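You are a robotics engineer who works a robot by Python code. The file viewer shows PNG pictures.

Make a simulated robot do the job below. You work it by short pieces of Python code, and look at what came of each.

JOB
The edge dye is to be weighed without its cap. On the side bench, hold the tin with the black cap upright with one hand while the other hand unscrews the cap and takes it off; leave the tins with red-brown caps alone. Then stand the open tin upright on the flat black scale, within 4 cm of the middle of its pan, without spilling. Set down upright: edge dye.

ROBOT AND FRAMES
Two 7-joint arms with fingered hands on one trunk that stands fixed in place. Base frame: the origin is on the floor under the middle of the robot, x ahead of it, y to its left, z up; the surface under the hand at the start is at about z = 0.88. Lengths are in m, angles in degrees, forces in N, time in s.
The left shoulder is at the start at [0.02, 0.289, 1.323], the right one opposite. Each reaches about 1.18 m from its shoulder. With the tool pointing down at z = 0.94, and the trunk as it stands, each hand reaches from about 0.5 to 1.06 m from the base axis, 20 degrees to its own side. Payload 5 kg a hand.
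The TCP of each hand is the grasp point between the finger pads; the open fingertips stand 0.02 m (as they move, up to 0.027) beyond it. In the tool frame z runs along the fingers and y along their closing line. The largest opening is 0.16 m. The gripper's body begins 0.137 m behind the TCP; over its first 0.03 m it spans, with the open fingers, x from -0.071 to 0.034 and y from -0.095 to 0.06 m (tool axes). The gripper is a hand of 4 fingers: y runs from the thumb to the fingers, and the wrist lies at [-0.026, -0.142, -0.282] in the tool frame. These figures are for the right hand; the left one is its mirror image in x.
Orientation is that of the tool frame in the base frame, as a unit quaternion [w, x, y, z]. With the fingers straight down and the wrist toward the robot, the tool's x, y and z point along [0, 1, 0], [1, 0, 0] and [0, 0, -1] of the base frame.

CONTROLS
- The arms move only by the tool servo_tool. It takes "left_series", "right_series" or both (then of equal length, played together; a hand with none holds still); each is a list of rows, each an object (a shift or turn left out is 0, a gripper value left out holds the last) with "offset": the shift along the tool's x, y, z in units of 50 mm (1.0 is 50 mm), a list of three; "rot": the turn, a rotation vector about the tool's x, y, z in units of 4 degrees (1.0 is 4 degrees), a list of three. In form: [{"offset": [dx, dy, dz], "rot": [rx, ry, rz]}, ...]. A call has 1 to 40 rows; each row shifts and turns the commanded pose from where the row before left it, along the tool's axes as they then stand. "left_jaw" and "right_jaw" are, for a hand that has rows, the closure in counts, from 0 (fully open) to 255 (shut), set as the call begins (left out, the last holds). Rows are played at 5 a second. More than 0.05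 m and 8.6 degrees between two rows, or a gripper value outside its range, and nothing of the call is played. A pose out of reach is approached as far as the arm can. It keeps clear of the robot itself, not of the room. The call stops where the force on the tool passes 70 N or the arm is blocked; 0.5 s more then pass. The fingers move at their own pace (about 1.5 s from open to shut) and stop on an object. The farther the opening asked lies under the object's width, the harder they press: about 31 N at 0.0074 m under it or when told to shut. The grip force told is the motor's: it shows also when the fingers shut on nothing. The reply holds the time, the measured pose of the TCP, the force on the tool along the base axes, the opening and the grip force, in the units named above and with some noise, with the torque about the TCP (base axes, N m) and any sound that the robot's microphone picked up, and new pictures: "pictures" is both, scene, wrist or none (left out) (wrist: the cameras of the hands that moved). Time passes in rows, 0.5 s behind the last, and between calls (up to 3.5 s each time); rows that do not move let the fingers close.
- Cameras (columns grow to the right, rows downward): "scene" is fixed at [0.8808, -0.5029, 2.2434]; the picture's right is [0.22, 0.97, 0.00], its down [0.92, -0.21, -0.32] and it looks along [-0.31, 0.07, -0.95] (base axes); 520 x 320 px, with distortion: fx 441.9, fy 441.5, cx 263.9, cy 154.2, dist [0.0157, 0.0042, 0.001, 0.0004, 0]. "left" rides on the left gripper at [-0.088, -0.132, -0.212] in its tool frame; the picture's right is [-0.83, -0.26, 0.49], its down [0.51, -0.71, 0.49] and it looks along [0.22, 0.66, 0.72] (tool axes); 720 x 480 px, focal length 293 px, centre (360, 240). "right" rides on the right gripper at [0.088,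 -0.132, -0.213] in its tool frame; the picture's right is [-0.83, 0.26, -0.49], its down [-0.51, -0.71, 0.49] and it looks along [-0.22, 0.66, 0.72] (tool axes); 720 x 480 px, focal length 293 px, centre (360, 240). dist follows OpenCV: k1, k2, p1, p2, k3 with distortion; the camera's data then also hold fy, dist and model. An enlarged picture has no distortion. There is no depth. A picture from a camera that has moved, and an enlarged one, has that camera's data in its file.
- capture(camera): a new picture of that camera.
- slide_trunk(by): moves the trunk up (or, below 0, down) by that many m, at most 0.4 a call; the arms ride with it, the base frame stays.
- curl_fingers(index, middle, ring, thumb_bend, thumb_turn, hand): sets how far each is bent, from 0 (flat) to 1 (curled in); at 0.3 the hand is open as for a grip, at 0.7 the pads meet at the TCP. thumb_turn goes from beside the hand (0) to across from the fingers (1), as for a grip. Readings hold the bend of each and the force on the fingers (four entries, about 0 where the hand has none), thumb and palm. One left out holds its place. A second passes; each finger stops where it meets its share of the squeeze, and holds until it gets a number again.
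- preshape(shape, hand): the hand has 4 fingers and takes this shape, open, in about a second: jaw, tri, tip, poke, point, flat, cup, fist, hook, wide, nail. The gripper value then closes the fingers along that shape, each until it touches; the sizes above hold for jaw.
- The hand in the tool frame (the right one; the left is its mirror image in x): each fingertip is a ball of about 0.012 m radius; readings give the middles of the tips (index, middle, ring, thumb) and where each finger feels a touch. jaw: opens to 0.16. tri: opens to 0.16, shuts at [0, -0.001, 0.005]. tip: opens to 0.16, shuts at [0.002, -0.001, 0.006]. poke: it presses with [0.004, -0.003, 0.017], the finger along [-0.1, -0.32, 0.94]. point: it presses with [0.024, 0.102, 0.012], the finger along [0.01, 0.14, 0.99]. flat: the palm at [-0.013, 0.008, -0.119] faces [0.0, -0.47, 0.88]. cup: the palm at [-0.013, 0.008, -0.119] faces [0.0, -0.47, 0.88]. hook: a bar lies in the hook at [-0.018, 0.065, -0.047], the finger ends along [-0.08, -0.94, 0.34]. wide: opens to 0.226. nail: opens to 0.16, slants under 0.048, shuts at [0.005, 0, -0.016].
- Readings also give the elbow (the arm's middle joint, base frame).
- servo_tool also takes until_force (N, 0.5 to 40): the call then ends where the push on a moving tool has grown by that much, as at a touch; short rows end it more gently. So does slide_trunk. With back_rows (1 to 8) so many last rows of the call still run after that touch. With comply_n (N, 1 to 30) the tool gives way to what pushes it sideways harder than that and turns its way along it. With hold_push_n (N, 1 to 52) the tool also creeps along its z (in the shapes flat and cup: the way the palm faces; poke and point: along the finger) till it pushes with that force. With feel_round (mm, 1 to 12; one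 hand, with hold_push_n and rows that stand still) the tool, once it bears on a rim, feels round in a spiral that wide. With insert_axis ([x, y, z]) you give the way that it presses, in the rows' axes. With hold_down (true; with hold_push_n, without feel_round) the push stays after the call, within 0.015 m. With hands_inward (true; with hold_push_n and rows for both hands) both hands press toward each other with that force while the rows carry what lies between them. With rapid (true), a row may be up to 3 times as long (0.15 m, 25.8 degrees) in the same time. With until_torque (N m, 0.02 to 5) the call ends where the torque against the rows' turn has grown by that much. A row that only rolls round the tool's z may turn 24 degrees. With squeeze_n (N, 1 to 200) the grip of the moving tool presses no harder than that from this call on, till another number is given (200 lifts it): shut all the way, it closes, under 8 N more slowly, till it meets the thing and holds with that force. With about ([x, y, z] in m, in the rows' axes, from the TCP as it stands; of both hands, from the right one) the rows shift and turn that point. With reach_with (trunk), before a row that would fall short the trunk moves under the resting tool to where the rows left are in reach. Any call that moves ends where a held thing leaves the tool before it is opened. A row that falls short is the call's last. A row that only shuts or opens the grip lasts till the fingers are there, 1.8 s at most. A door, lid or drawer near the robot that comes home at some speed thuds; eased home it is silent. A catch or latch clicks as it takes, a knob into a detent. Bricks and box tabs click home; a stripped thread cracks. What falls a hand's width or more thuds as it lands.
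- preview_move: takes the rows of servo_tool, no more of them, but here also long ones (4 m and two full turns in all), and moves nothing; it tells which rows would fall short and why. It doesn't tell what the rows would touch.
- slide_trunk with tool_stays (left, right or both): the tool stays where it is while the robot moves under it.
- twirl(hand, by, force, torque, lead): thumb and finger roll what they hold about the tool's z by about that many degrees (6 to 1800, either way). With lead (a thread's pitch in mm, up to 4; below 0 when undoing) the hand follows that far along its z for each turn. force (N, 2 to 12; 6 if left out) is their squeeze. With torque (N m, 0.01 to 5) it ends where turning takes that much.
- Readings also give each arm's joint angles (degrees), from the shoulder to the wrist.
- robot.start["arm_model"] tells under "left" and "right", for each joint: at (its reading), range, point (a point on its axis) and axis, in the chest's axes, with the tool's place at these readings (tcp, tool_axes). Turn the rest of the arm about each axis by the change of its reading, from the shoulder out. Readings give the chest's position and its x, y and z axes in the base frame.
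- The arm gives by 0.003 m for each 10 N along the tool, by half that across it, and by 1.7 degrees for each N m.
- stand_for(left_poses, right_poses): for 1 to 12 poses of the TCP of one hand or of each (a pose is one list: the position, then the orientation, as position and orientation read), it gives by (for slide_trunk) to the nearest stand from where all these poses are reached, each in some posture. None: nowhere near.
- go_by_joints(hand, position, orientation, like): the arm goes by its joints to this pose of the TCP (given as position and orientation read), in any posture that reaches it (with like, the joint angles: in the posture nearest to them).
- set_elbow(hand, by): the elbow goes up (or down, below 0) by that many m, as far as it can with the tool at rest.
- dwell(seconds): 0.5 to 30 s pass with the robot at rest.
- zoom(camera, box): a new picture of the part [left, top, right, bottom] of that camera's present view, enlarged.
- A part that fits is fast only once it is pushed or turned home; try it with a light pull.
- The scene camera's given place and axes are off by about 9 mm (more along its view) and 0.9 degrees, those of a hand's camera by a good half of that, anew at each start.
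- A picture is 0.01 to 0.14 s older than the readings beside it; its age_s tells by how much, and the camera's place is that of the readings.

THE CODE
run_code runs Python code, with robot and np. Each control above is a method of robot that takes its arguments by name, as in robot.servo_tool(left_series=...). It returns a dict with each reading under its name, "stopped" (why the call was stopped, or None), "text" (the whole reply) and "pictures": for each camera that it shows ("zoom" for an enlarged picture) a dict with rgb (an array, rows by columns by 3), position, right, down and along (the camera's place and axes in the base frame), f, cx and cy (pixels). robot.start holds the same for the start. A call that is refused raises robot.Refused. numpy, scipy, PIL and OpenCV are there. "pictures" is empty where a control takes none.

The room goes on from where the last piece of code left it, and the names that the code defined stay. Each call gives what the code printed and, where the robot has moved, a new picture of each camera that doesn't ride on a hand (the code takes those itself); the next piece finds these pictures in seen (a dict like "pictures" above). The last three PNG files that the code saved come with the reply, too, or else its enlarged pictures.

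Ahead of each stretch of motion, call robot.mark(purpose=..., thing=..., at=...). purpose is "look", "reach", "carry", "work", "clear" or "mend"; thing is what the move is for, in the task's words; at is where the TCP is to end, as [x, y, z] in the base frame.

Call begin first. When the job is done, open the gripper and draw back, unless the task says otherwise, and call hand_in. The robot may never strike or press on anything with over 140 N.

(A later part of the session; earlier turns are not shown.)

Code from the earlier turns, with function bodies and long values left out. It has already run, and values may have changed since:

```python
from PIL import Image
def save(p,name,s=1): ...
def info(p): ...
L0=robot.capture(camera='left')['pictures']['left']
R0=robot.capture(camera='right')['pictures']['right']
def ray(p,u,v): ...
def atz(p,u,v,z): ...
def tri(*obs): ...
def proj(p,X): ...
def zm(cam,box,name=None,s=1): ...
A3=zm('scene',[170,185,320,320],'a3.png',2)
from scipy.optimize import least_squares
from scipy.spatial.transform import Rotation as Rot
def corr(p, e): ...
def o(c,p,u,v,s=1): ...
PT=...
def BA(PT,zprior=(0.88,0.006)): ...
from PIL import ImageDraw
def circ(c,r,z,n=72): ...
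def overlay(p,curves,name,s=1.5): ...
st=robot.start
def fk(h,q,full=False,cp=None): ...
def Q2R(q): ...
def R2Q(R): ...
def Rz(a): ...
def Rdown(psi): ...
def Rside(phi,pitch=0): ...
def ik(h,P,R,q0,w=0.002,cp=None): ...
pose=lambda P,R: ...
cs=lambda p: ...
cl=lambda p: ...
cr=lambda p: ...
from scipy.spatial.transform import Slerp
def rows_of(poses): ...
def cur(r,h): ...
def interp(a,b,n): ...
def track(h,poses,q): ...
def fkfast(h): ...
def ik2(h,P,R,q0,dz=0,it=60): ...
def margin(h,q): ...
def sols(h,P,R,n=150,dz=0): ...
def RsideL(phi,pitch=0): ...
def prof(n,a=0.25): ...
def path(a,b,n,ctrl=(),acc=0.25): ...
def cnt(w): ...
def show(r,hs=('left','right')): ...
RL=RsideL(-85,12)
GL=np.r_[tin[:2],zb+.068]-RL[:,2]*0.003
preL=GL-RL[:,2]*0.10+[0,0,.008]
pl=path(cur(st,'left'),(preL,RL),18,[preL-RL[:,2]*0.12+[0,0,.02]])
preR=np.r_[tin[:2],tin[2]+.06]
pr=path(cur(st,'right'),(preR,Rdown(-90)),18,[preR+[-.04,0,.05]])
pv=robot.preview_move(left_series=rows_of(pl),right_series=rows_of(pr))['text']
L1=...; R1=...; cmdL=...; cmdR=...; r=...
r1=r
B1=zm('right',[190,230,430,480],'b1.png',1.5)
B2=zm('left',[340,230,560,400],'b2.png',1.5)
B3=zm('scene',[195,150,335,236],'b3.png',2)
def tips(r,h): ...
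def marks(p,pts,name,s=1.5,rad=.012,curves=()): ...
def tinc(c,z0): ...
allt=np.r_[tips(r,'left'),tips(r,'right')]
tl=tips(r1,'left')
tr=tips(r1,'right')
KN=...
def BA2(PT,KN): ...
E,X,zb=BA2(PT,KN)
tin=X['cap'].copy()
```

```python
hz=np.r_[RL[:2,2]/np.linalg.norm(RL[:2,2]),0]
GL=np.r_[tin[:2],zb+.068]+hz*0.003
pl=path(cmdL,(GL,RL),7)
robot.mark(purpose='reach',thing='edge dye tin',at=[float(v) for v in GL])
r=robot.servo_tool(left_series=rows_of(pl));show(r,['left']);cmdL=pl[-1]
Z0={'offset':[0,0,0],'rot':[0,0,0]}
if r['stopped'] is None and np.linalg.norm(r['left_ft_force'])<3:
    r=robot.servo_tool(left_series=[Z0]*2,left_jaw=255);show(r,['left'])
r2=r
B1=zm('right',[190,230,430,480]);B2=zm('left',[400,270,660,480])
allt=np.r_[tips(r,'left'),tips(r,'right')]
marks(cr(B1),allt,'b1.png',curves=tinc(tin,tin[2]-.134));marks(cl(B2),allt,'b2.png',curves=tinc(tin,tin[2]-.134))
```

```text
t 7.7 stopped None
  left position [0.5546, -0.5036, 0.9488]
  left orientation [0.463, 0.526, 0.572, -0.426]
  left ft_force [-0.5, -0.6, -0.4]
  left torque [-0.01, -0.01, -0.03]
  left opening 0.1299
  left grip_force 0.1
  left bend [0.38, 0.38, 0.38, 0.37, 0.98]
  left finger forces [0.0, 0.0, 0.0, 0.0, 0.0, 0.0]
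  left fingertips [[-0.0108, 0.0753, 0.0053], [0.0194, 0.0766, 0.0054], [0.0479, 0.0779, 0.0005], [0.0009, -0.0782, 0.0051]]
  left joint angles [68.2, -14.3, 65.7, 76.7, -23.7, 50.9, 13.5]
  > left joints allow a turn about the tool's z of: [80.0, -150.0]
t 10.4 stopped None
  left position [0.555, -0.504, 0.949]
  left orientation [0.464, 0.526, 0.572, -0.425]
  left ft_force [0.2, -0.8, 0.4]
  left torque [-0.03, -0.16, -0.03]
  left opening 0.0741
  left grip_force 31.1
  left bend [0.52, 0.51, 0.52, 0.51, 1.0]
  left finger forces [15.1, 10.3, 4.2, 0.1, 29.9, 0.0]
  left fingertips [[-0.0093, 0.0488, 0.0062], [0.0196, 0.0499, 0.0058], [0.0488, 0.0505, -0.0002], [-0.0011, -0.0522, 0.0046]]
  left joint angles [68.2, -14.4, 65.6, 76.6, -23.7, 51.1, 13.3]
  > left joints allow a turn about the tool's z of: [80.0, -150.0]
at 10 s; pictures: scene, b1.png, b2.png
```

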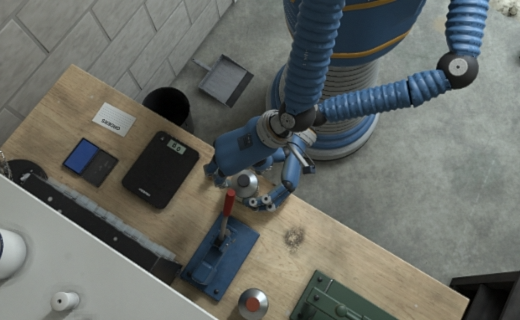

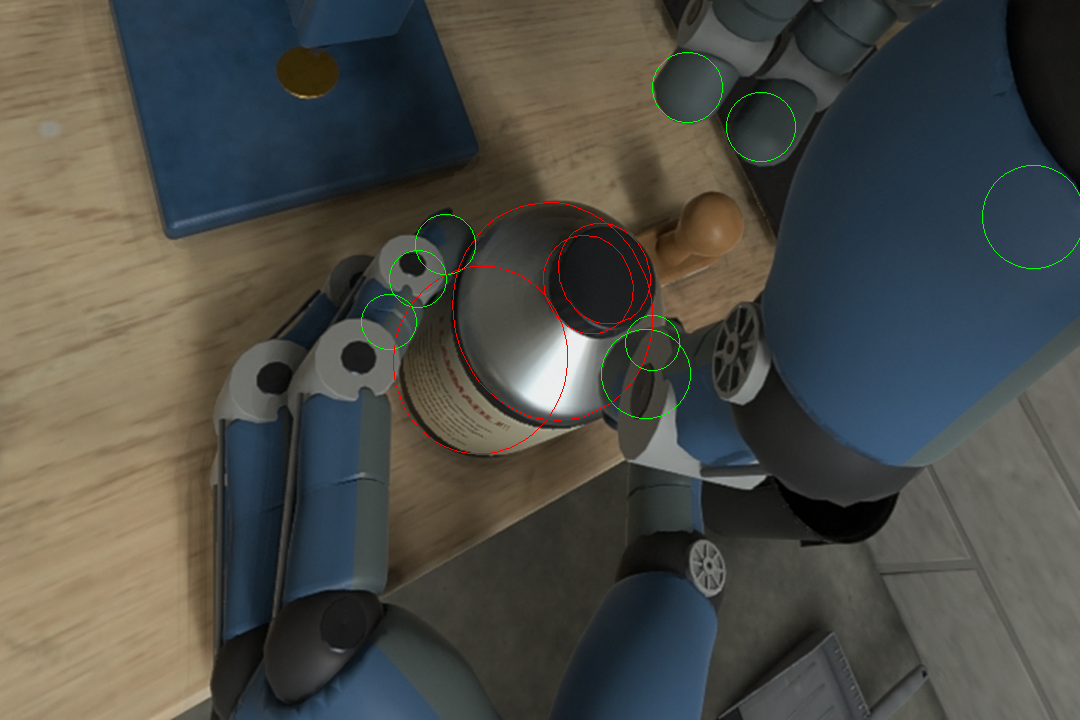

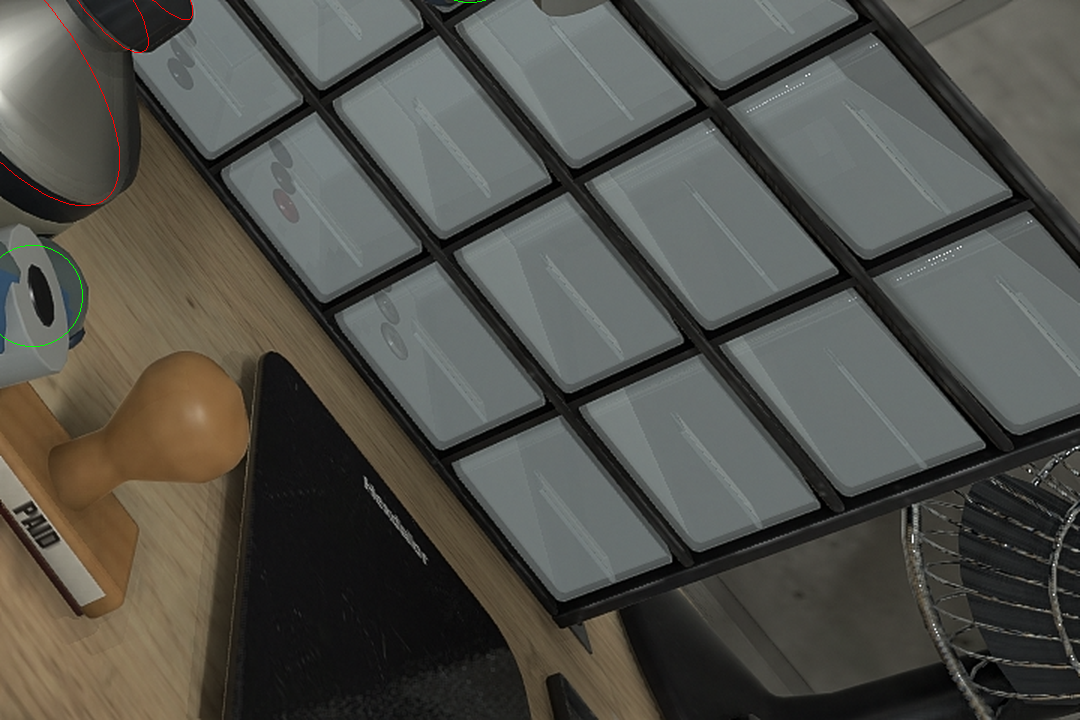

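```python
def box_at(p,P,w):
    u,v=proj(p,P)[0];return [int(max(0,u-w*1.5)),int(max(0,v-w)),int(min(720,u+w*1.5)),int(min(480,v+w))]
def look(cam,P,w):
    p=robot.capture(camera=cam)['pictures'][cam];return zm(cam,box_at(corr(p,E[cam[0]]),P,w))
C1=look('right',tin,40);C2=look('left',tin,45)
marks(cr(C1),[],'b1.png',curves=tinc(tin,tin[2]-.134)[:1]);marks(cl(C2),allt,'b2.png',curves=tinc(tin,tin[2]-.134)[:1])
print(proj(cr(C1),tin)*1.5,proj(cl(C2),tin)*1.5)
```

```text
[[547.0328 364.4573]] [[541.5817 365.574 ]]
at 10 s; pictures: b1.png, b2.png
```

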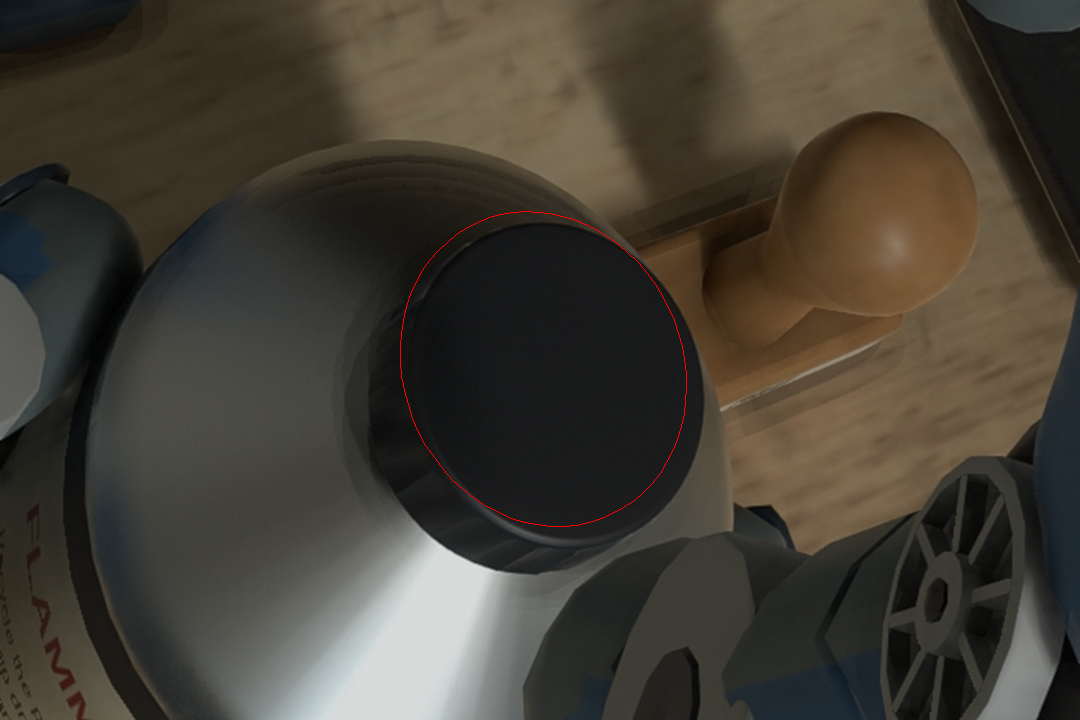

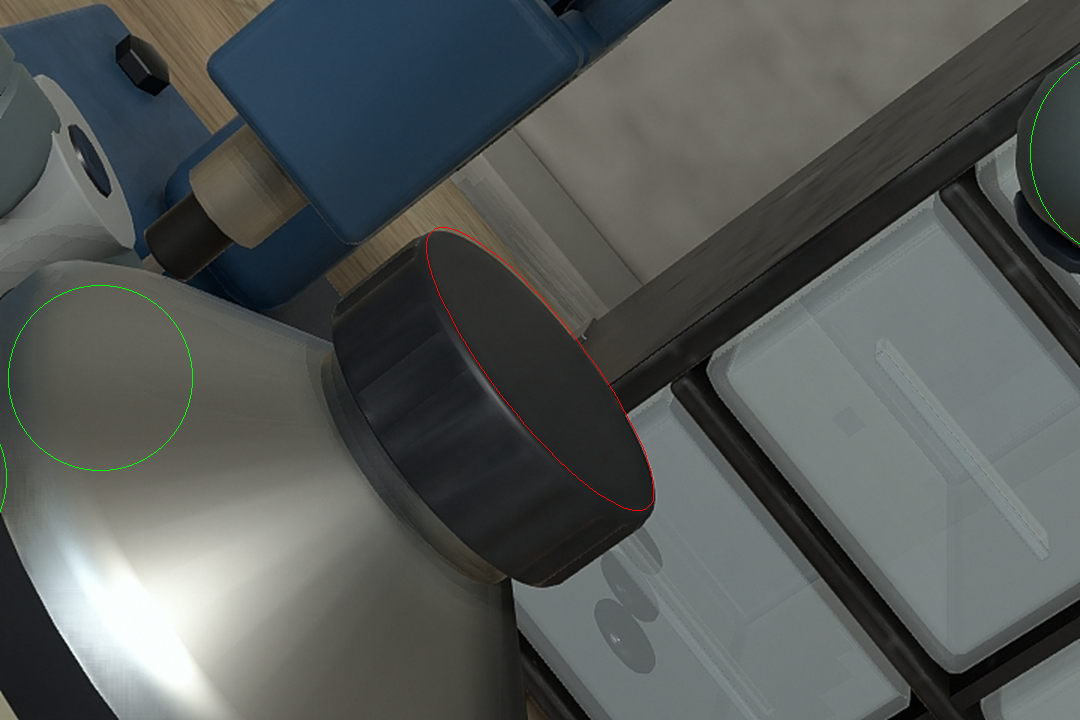

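```python
cap,er=tri((cr(C1),563/1.5,381/1.5),(cl(C2),538/1.5,371/1.5));print(cap,er)
GR=np.r_[cap[:2],1.0145]
pr=path(cmdR,(GR,Rdown(-90)),5)
turn=[(GR,Rdown(a)) for a in np.linspace(-90,60,16)]
print(robot.preview_move(right_series=rows_of(pr)+rows_of(turn))['text'])
robot.mark(purpose='reach',thing='black cap',at=[float(v) for v in GR])
r=robot.servo_tool(right_series=rows_of(pr),right_jaw=cnt(.056));show(r,['right']);cmdR=pr[-1]
if r['stopped'] is None and np.linalg.norm(r['right_ft_force'])<3:
    r=robot.servo_tool(right_series=[Z0]*2,right_jaw=255);show(r)
C1=look('right',cap,70);C2=look('left',cap,70);save(C1,'b1.png',1.5);save(C2,'b2.png',1.5)
```

```text
[ 0.5535 -0.4992  1.0153] [0.0005, 0.0005]
every row is in reach
right fingertips at the last pose, as now bent (base frame): [[0.561, -0.45, 1.009], [0.589, -0.465, 1.009], [0.584, -0.53, 1.102], [0.527, -0.54, 1.011]]
t 11.9 stopped None
  right position [0.5523, -0.498, 1.0157]
  right orientation [0.001, 1.0, 0.0, 0.0]
  right ft_force [-0.7, 0.3, -0.3]
  right torque [0.0, -0.04, 0.03]
  right opening 0.0546
  right grip_force 0.1
  right bend [0.56, 0.56, 0.95, 0.56, 1.0]
  right finger forces [0.0, 0.0, 0.0, 0.0, 0.0, 0.1]
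  right fingertips [[0.015, 0.0395, 0.0058], [-0.0149, 0.0403, 0.0067], [-0.0451, -0.0109, -0.0871], [-0.0002, -0.0417, 0.005]]
  right joint angles [141.1, -10.1, -15.8, 118.4, -45.0, -28.1, 125.0]
  > right joints allow a turn about the tool's z of: [150.0, -30.0]
t 14.6 stopped None
  left position [0.5548, -0.5035, 0.9492]
  left orientation [0.463, 0.526, 0.573, -0.425]
  left ft_force [0.2, 1.0, 0.9]
  left torque [0.01, -0.04, -0.03]
  left opening 0.0737
  left grip_force 31.1
  left bend [0.52, 0.51, 0.52, 0.51, 1.0]
  left finger forces [15.2, 10.1, 4.2, 0.0, 30.0, 0.1]
  left fingertips [[-0.0093, 0.0488, 0.0062], [0.0196, 0.0499, 0.0058], [0.0488, 0.0505, -0.0002], [0.0002, -0.0522, 0.0049]]
  left joint angles [68.2, -14.4, 65.7, 76.7, -23.6, 51.1, 13.3]
  right position [0.5517, -0.4992, 1.015]
  right orientation [0.003, 1.0, -0.001, -0.001]
  right ft_force [0.1, -1.4, -0.4]
  right torque [-0.05, -0.03, 0.03]
  right opening 0.0251
  right grip_force 30.8
  right bend [0.63, 0.65, 1.0, 0.63, 1.0]
  right finger forces [14.8, 15.2, 0.0, 0.0, 28.2, 0.0]
  right fingertips [[0.016, 0.0266, 0.0051], [-0.0145, 0.0235, 0.0054], [-0.0452, -0.0072, -0.1031], [-0.0004, -0.0262, 0.0044]]
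  right joint angles [140.9, -10.3, -15.9, 118.4, -45.0, -28.0, 125.2]
  > right joints allow a turn about the tool's z of: [150.0, -30.0]
at 15 s; pictures: scene, b1.png, b2.png
```

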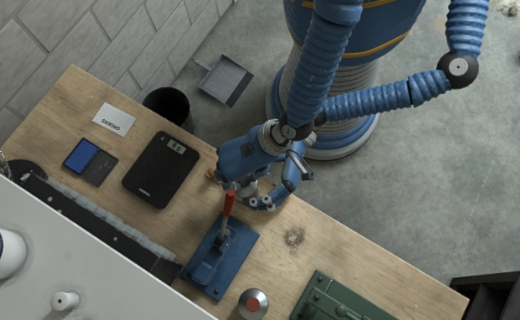

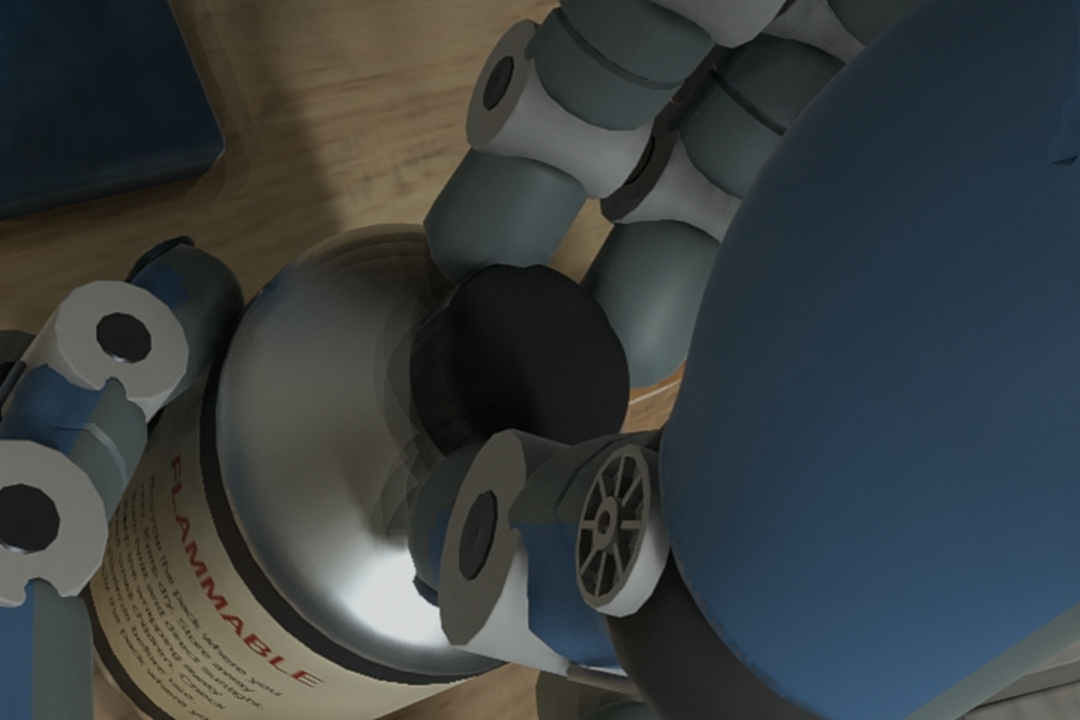

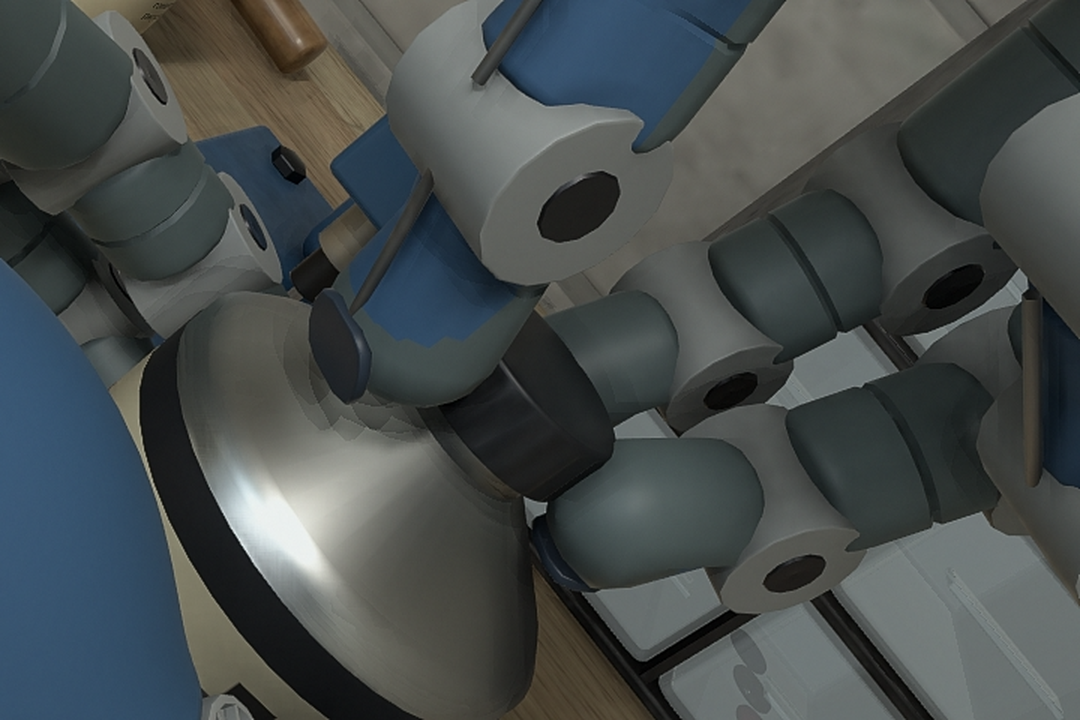

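```python
def turnpath(c0,ang,n,rise=0,ab=(0,0,0),acc=.25):
    ab=np.array(ab,float);C=c0[0]+c0[1]@ab;out=[]
    for s in prof(n,acc):
        R=Rz(ang*s)@c0[1];out.append((C-R@ab+[0,0,rise*s],R))
    return out
pr=turnpath(cmdR,150,23,rise=.0013,ab=(.002,.001,0),acc=.22)
rows=rows_of(pr);print(max(abs(x['rot'][2])*4 for x in rows))
pv=robot.preview_move(right_series=rows)['text'];print(pv)
if 'fall short' not in pv:
    robot.mark(purpose='work',thing='unscrew the black cap',at=[float(v) for v in pr[-1][0]])
    r=robot.servo_tool(right_series=rows+[Z0]*2,until_torque=2.5);show(r);cmdR=pr[-1];print(cmdR)
    C1=look('right',cap,70);C2=look('left',cap,70);save(C1,'b1.png',1.5);save(C2,'b2.png',1.5)
```

```text
8.360872438863197
every row is in reach
right fingertips at the last pose, as now bent (base frame): [[0.553, -0.47, 1.011], [0.579, -0.488, 1.011], [0.59, -0.529, 1.12], [0.541, -0.523, 1.013]]
t 19.7 stopped None
  left position [0.554, -0.5037, 0.9511]
  left orientation [0.463, 0.527, 0.573, -0.424]
  left ft_force [-2.8, 1.7, 4.7]
  left torque [0.2, -0.09, 0.03]
  left opening 0.0725
  left grip_force 30.9
  left bend [0.52, 0.52, 0.52, 0.52, 1.0]
  left finger forces [13.8, 11.5, 5.1, 0.0, 32.3, 0.1]
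  left fingertips [[-0.0108, 0.0472, 0.0073], [0.0196, 0.0499, 0.0058], [0.0475, 0.0489, -0.0002], [0.0002, -0.0522, 0.0049]]
  left joint angles [68.4, -14.3, 65.7, 77.1, -23.3, 51.4, 13.0]
  right position [0.5546, -0.5007, 1.0171]
  right orientation [0.001, 0.259, 0.966, -0.001]
  right ft_force [2.0, -2.1, -2.1]
  right torque [-0.03, -0.02, -0.01]
  right opening 0.0244
  right grip_force 30.5
  right bend [0.63, 0.66, 1.0, 0.64, 1.0]
  right finger forces [19.5, 16.9, 0.0, 0.0, 28.5, 0.1]
  right fingertips [[0.0178, 0.0256, 0.0059], [-0.016, 0.0212, 0.0056], [-0.0452, -0.0072, -0.1031], [-0.0004, -0.0262, 0.0044]]
  right joint angles [133.2, 8.6, -40.5, 103.6, -109.8, 67.1, 34.3]
  > right joints allow a turn about the tool's z of: [300.0, -160.0]
(array([ 0.5568, -0.5021,  1.0158]), array([[-0.866,  0.5  ,  0.   ],
       [ 0.5  ,  0.866,  0.   ],
       [-0.   ,  0.   , -1.   ]]))
at 20 s; pictures: scene, b1.png, b2.png
```

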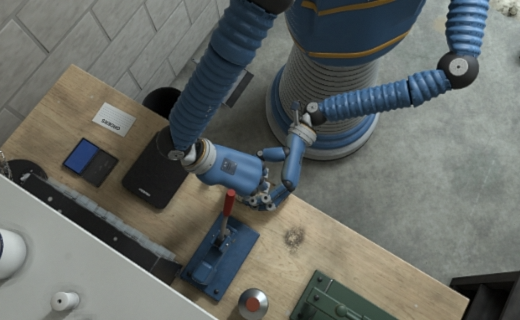

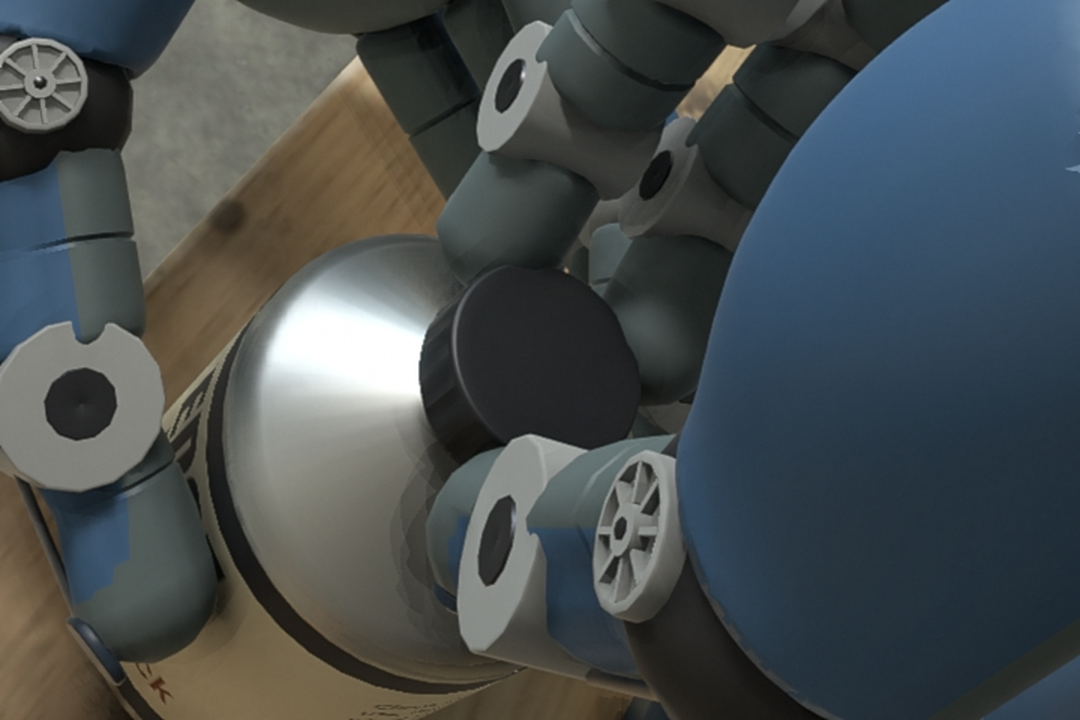

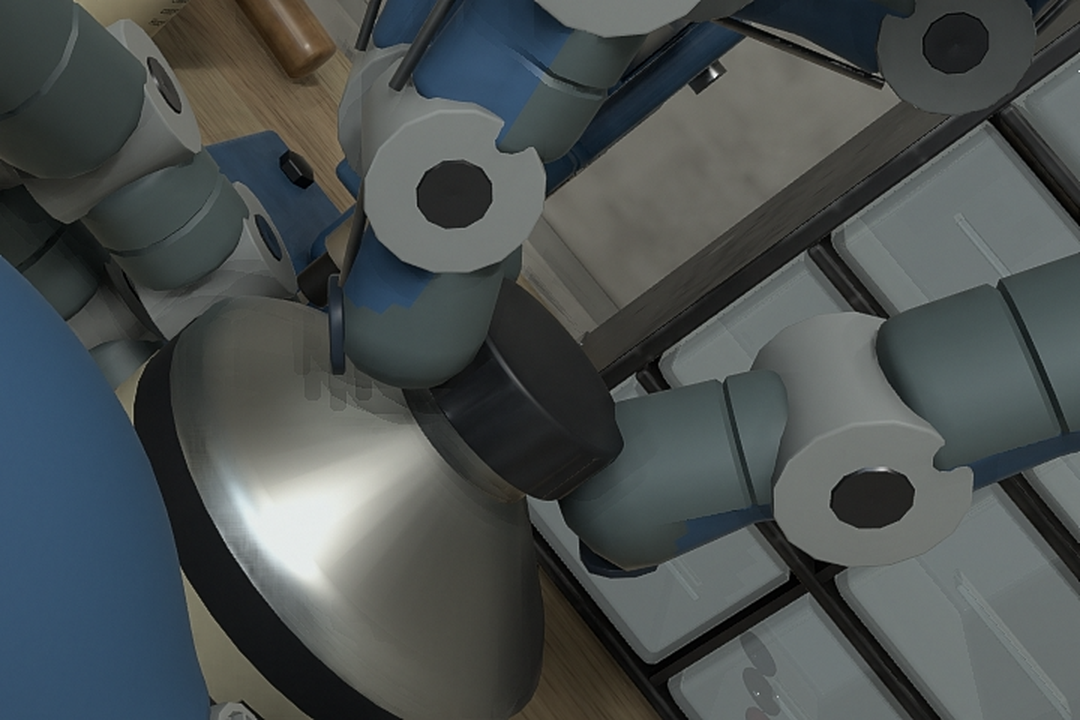

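```python
P,R=cur(r,'right');cw=atz(cr(C1),548/1.5,360/1.5,1.017);print('cap now',cw,R.T@(cw-P))
GR=np.array([0.5535,-0.4992,1.0160])
# small recentring shift in the opening row, then pure rolls
first=rows_of([cmdR,(GR,cmdR[1])])
s=prof(18,.22);roll=[{'offset':[0,0,0],'rot':[0,0,float(d*165/4)]} for d in np.diff(s)];print(max(x['rot'][2]*4 for x in roll))
pv=robot.preview_move(right_series=first+roll)['text'];print(pv)
if 'fall short' not in pv:
    robot.mark(purpose='work',thing='unscrew the black cap (swing back for a new grip)',at=[float(v) for v in GR])
    r=robot.servo_tool(right_series=[Z0]+first+roll,right_jaw=cnt(.06));show(r);cmdR=(GR,Rdown(-105))
    C1=look('right',cap,100);C2=look('left',cap,70)
    marks(cr(C1),[],'b1.png',curves=tinc(cap,.88)[2:]+[circ(cap,.018,1.0165)]);marks(cl(C2),[],'b2.png',curves=[circ(cap,.018,1.0165)])
```

```text
cap now [ 0.5532 -0.4992  1.017 ] [0.0019 0.0006 0.0001]
11.751798561151096
every row is in reach
right fingertips at the last pose, as now bent (base frame): [[0.561, -0.527, 1.011], [0.53, -0.514, 1.011], [0.509, -0.479, 1.12], [0.558, -0.473, 1.013]]
t 25.3 stopped None
  left position [0.5538, -0.5045, 0.9499]
  left orientation [0.461, 0.528, 0.574, -0.423]
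  left ft_force [0.4, -0.1, 3.3]
  left torque [0.23, -0.04, 0.01]
  left opening 0.0722
  left grip_force 31.1
  left bend [0.52, 0.52, 0.52, 0.52, 1.0]
  left finger forces [16.3, 11.6, 4.7, 0.0, 31.2, 0.0]
  left fingertips [[-0.0108, 0.0472, 0.0073], [0.0196, 0.0499, 0.0058], [0.0475, 0.0489, -0.0002], [0.0002, -0.0522, 0.0049]]
  left joint angles [68.4, -14.6, 65.6, 76.6, -22.9, 51.1, 12.8]
  right position [0.5509, -0.4986, 1.0192]
  right orientation [-0.001, 0.991, -0.133, -0.001]
  right ft_force [-0.4, -0.1, -0.6]
  right torque [0.01, 0.02, 0.02]
  right opening 0.0595
  right grip_force 0.1
  right bend [0.55, 0.55, 0.95, 0.55, 1.0]
  right finger forces [0.1, 0.0, 0.0, 0.1, 0.0, 0.1]
  right fingertips [[0.0162, 0.0415, 0.0072], [-0.0158, 0.0422, 0.0062], [-0.0448, -0.0112, -0.0868], [-0.0001, -0.0442, 0.0058]]
  right joint angles [136.7, -16.2, -21.4, 112.2, -18.2, -36.0, 113.8]
  > right joints allow a turn about the tool's z of: [130.0, -320.0]
at 25 s; pictures: scene, b1.png, b2.png
```

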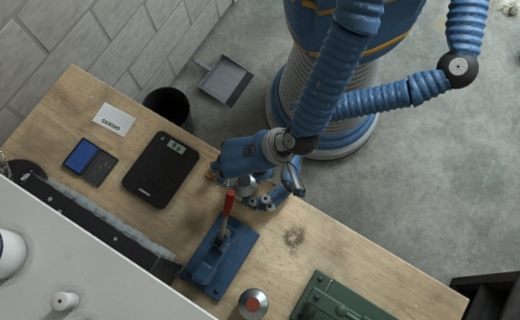

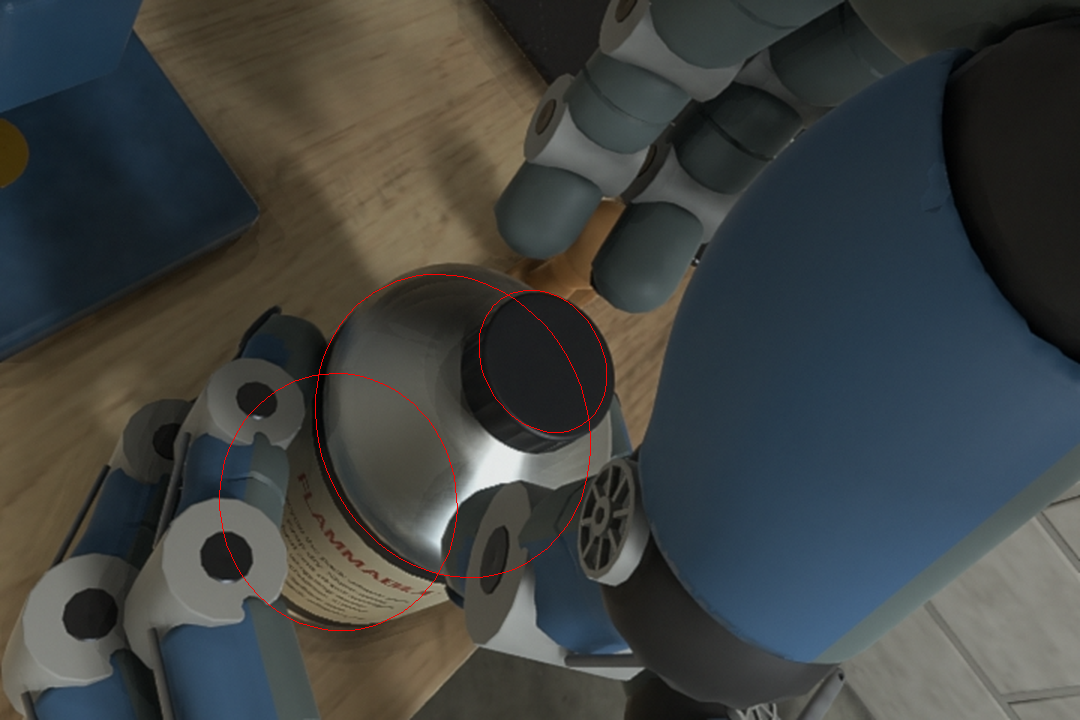

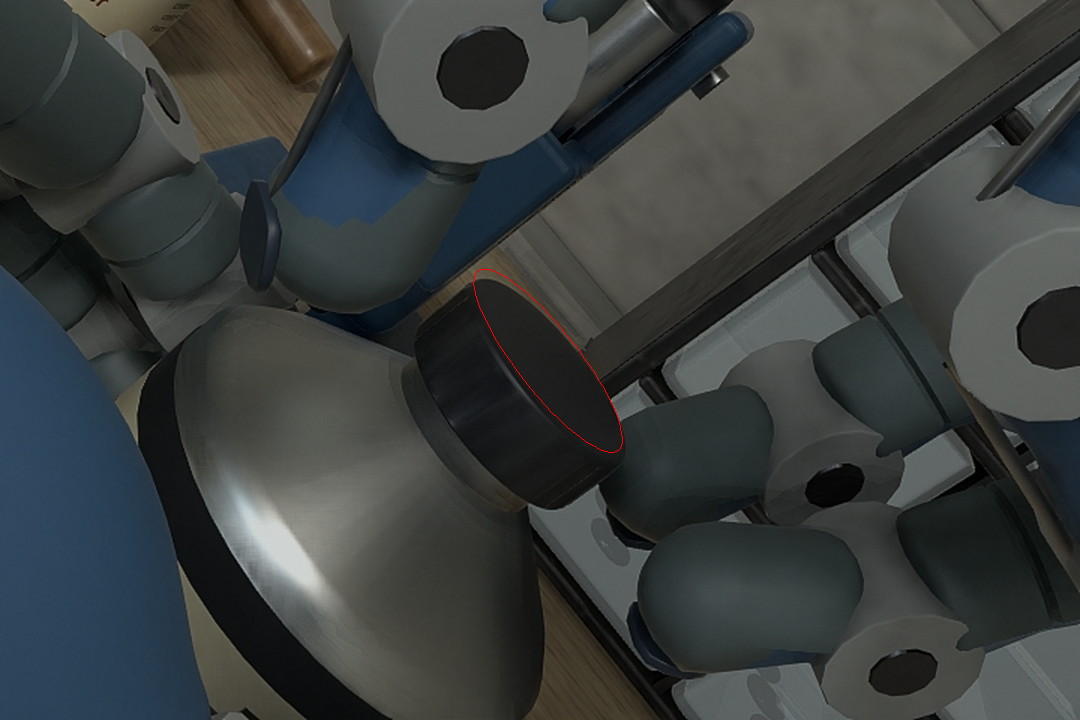

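```python
cap2,er=tri((cr(C1),550/1.5,366/1.5),(cl(C2),546/1.5,370/1.5));print(cap2,er)
P,R=cur(r,'right');Rt=Rdown(-105)
GR=np.r_[cap2[:2],1.0155]-Rt@np.array([.001,0,0])
robot.mark(purpose='work',thing='unscrew the black cap',at=[float(v) for v in GR])
r=robot.servo_tool(right_series=rows_of([(P,R),(GR,Rt)]),right_jaw=cnt(.046));print(r['right_position'],r['right_ft_force'])
r=robot.servo_tool(right_series=[Z0]*2,right_jaw=255);show(r)
P,R=cur(r,'right');print('cap in tool',R.T@(cap2-P))
if np.linalg.norm(r['right_ft_force'])<5 and r['right_opening']>.02:
    ab=R.T@(cap2-P);ab[2]=0
    pr=turnpath((P,R),172,26,rise=.0016,ab=ab,acc=.2);rows=rows_of(pr);print(max(abs(x['rot'][2])*4 for x in rows))
    pv=robot.preview_move(right_series=rows)['text'];print(pv)
    if 'fall short' not in pv:
        r=robot.servo_tool(right_series=rows+[Z0]*2,until_torque=2.5);show(r)
C1=look('right',cap,70);C2=look('left',cap,70);save(C1,'b1.png',1.5);save(C2,'b2.png',1.5)
```

```text
[ 0.5513 -0.4983  1.0155] [0.0001, 0.0001]
[0.5507, -0.4967, 1.0151] [0.4, 0.6, -0.3]
t 28.2 stopped None
  left position [0.5541, -0.5043, 0.9498]
  left orientation [0.462, 0.528, 0.574, -0.424]
  left ft_force [-0.2, -0.9, 3.3]
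  left torque [0.23, -0.05, 0.02]
  left opening 0.0722
  left grip_force 31.3
  left bend [0.52, 0.52, 0.52, 0.52, 1.0]
  left finger forces [16.8, 11.4, 4.5, 0.0, 31.0, 0.0]
  left fingertips [[-0.0096, 0.047, 0.0074], [0.0196, 0.0499, 0.0058], [0.0475, 0.0489, -0.0002], [-0.0012, -0.0521, 0.0052]]
  left joint angles [68.3, -14.6, 65.6, 76.5, -23.1, 51.0, 12.9]
  right position [0.5509, -0.4985, 1.015]
  right orientation [0.0, 0.992, -0.129, -0.003]
  right ft_force [-0.4, -0.2, 0.7]
  right torque [-0.03, -0.01, -0.02]
  right opening 0.0298
  right grip_force 7.1
  right bend [0.63, 0.65, 0.97, 0.62, 1.0]
  right finger forces [1.5, 1.8, 0.1, 0.0, 3.2, 0.1]
  right fingertips [[0.0154, 0.027, 0.0056], [-0.0163, 0.0232, 0.0058], [-0.045, -0.0117, -0.0909], [-0.0005, -0.029, 0.004]]
  right joint angles [136.5, -15.6, -20.8, 112.3, -19.9, -35.5, 115.1]
  > right joints allow a turn about the tool's z of: [130.0, -320.0]
cap in tool [ 0.0004 -0.0003 -0.0005]
8.266025067344072
every row is in reach
right fingertips at the last pose, as now bent (base frame): [[0.547, -0.467, 1.01], [0.574, -0.482, 1.01], [0.586, -0.524, 1.107], [0.539, -0.524, 1.012]]
t 33.9 stopped None
  left position [0.5535, -0.5032, 0.9513]
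  left orientation [0.465, 0.529, 0.57, -0.423]
  left ft_force [-4.0, 3.4, 7.0]
  left torque [0.28, -0.25, -0.03]
  left opening 0.072
  left grip_force 30.9
  left bend [0.53, 0.51, 0.52, 0.52, 1.0]
  left finger forces [15.2, 10.1, 4.6, 0.0, 32.4, 0.1]
  left fingertips [[-0.01, 0.0459, 0.0064], [0.0186, 0.05, 0.0057], [0.0476, 0.0484, 0.0016], [0.0011, -0.0524, 0.0057]]
  left joint angles [68.3, -14.3, 65.5, 77.0, -23.9, 51.3, 13.2]
  right position [0.5512, -0.4989, 1.0164]
  right orientation [0.008, 0.193, 0.981, -0.002]
  right ft_force [6.1, -3.2, 1.7]
  right torque [-0.01, 0.0, 0.01]
  right opening 0.0252
  right grip_force 31.2
  right bend [0.64, 0.66, 1.0, 0.63, 1.0]
  right finger forces [15.9, 13.3, 0.0, 0.1, 27.9, 0.0]
  right fingertips [[0.0152, 0.0247, 0.0067], [-0.0172, 0.0204, 0.0061], [-0.0447, -0.0075, -0.1045], [-0.0014, -0.0271, 0.0045]]
  right joint angles [132.3, 8.9, -39.9, 101.5, -113.5, 69.6, 30.3]
  > right joints allow a turn about the tool's z of: [310.0, -150.0]
at 34 s; pictures: scene, b1.png, b2.png
```

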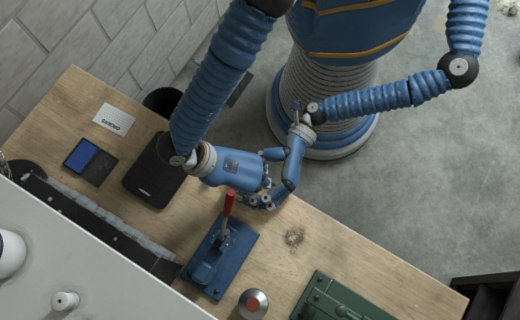

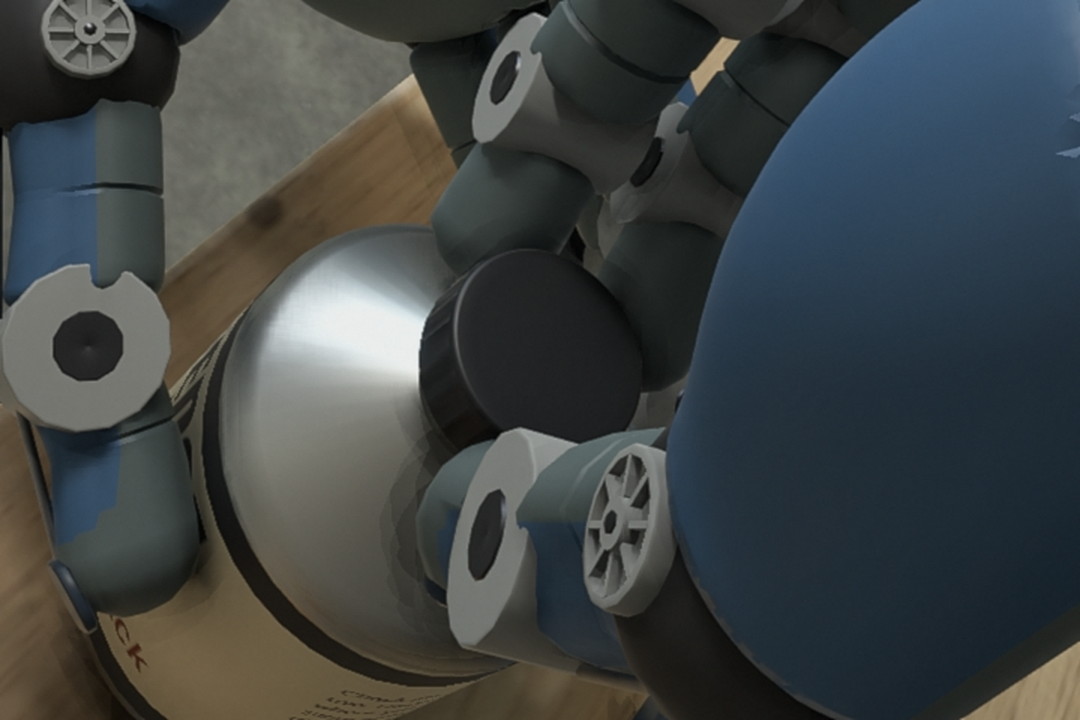

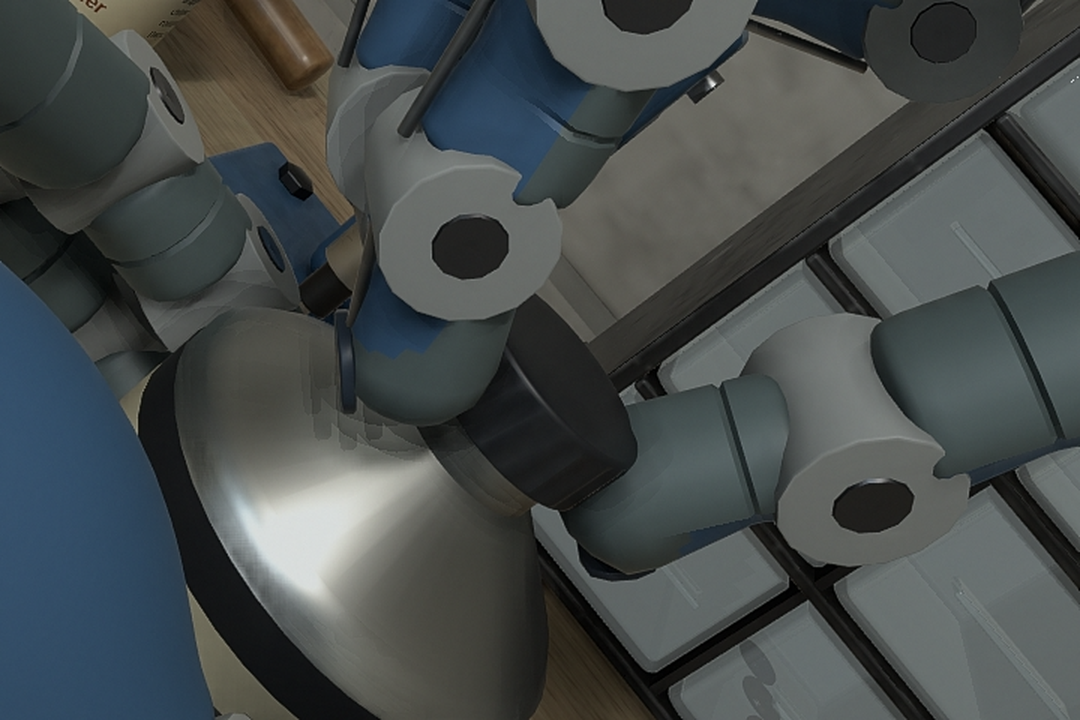

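```python
P,R=cur(r,'right')
d=np.array([.003,-.0015,0])
ps=[(P,R),(P+d*.6+[0,0,.0005],R),(P+d+[0,0,.0015],R)]+[(P+d+[0,0,.0015+.0018*k],R) for k in range(1,8)]
robot.mark(purpose='work',thing='take the black cap off',at=[float(v) for v in ps[-1][0]])
r=robot.servo_tool(right_series=rows_of(ps),until_force=7);show(r)
C1=look('right',cap,70);C2=look('left',cap,70);save(C1,'b1.png',1.5);save(C2,'b2.png',1.5)
```

```text
t 36.2 stopped None
  left position [0.554, -0.5035, 0.9496]
  left orientation [0.463, 0.527, 0.573, -0.423]
  left ft_force [0.6, 0.0, 2.5]
  left torque [0.27, -0.08, -0.01]
  left opening 0.072
  left grip_force 31.2
  left bend [0.53, 0.51, 0.52, 0.52, 1.0]
  left finger forces [17.1, 9.6, 3.7, 0.0, 29.1, 0.1]
  left fingertips [[-0.01, 0.0459, 0.0064], [0.0179, 0.0489, 0.0073], [0.0476, 0.0484, 0.0016], [-0.0007, -0.0528, 0.0052]]
  left joint angles [68.3, -14.4, 65.6, 76.8, -23.6, 51.2, 13.2]
  right position [0.5552, -0.4997, 1.03]
  right orientation [0.007, 0.196, 0.981, -0.001]
  right ft_force [-0.3, 0.1, -0.6]
  right torque [-0.04, 0.0, 0.0]
  right opening 0.0263
  right grip_force 21.8
  right bend [0.64, 0.66, 1.0, 0.63, 1.0]
  right finger forces [14.7, 8.9, 0.0, 0.0, 19.9, 0.0]
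  right fingertips [[0.0167, 0.0252, 0.0063], [-0.0154, 0.0208, 0.0054], [-0.0447, -0.0075, -0.1045], [0.0012, -0.0283, 0.0037]]
  right joint angles [133.2, 8.2, -40.6, 101.2, -114.0, 70.5, 31.7]
  > right joints allow a turn about the tool's z of: [310.0, -150.0]
at 36 s; pictures: scene, b1.png, b2.png
```

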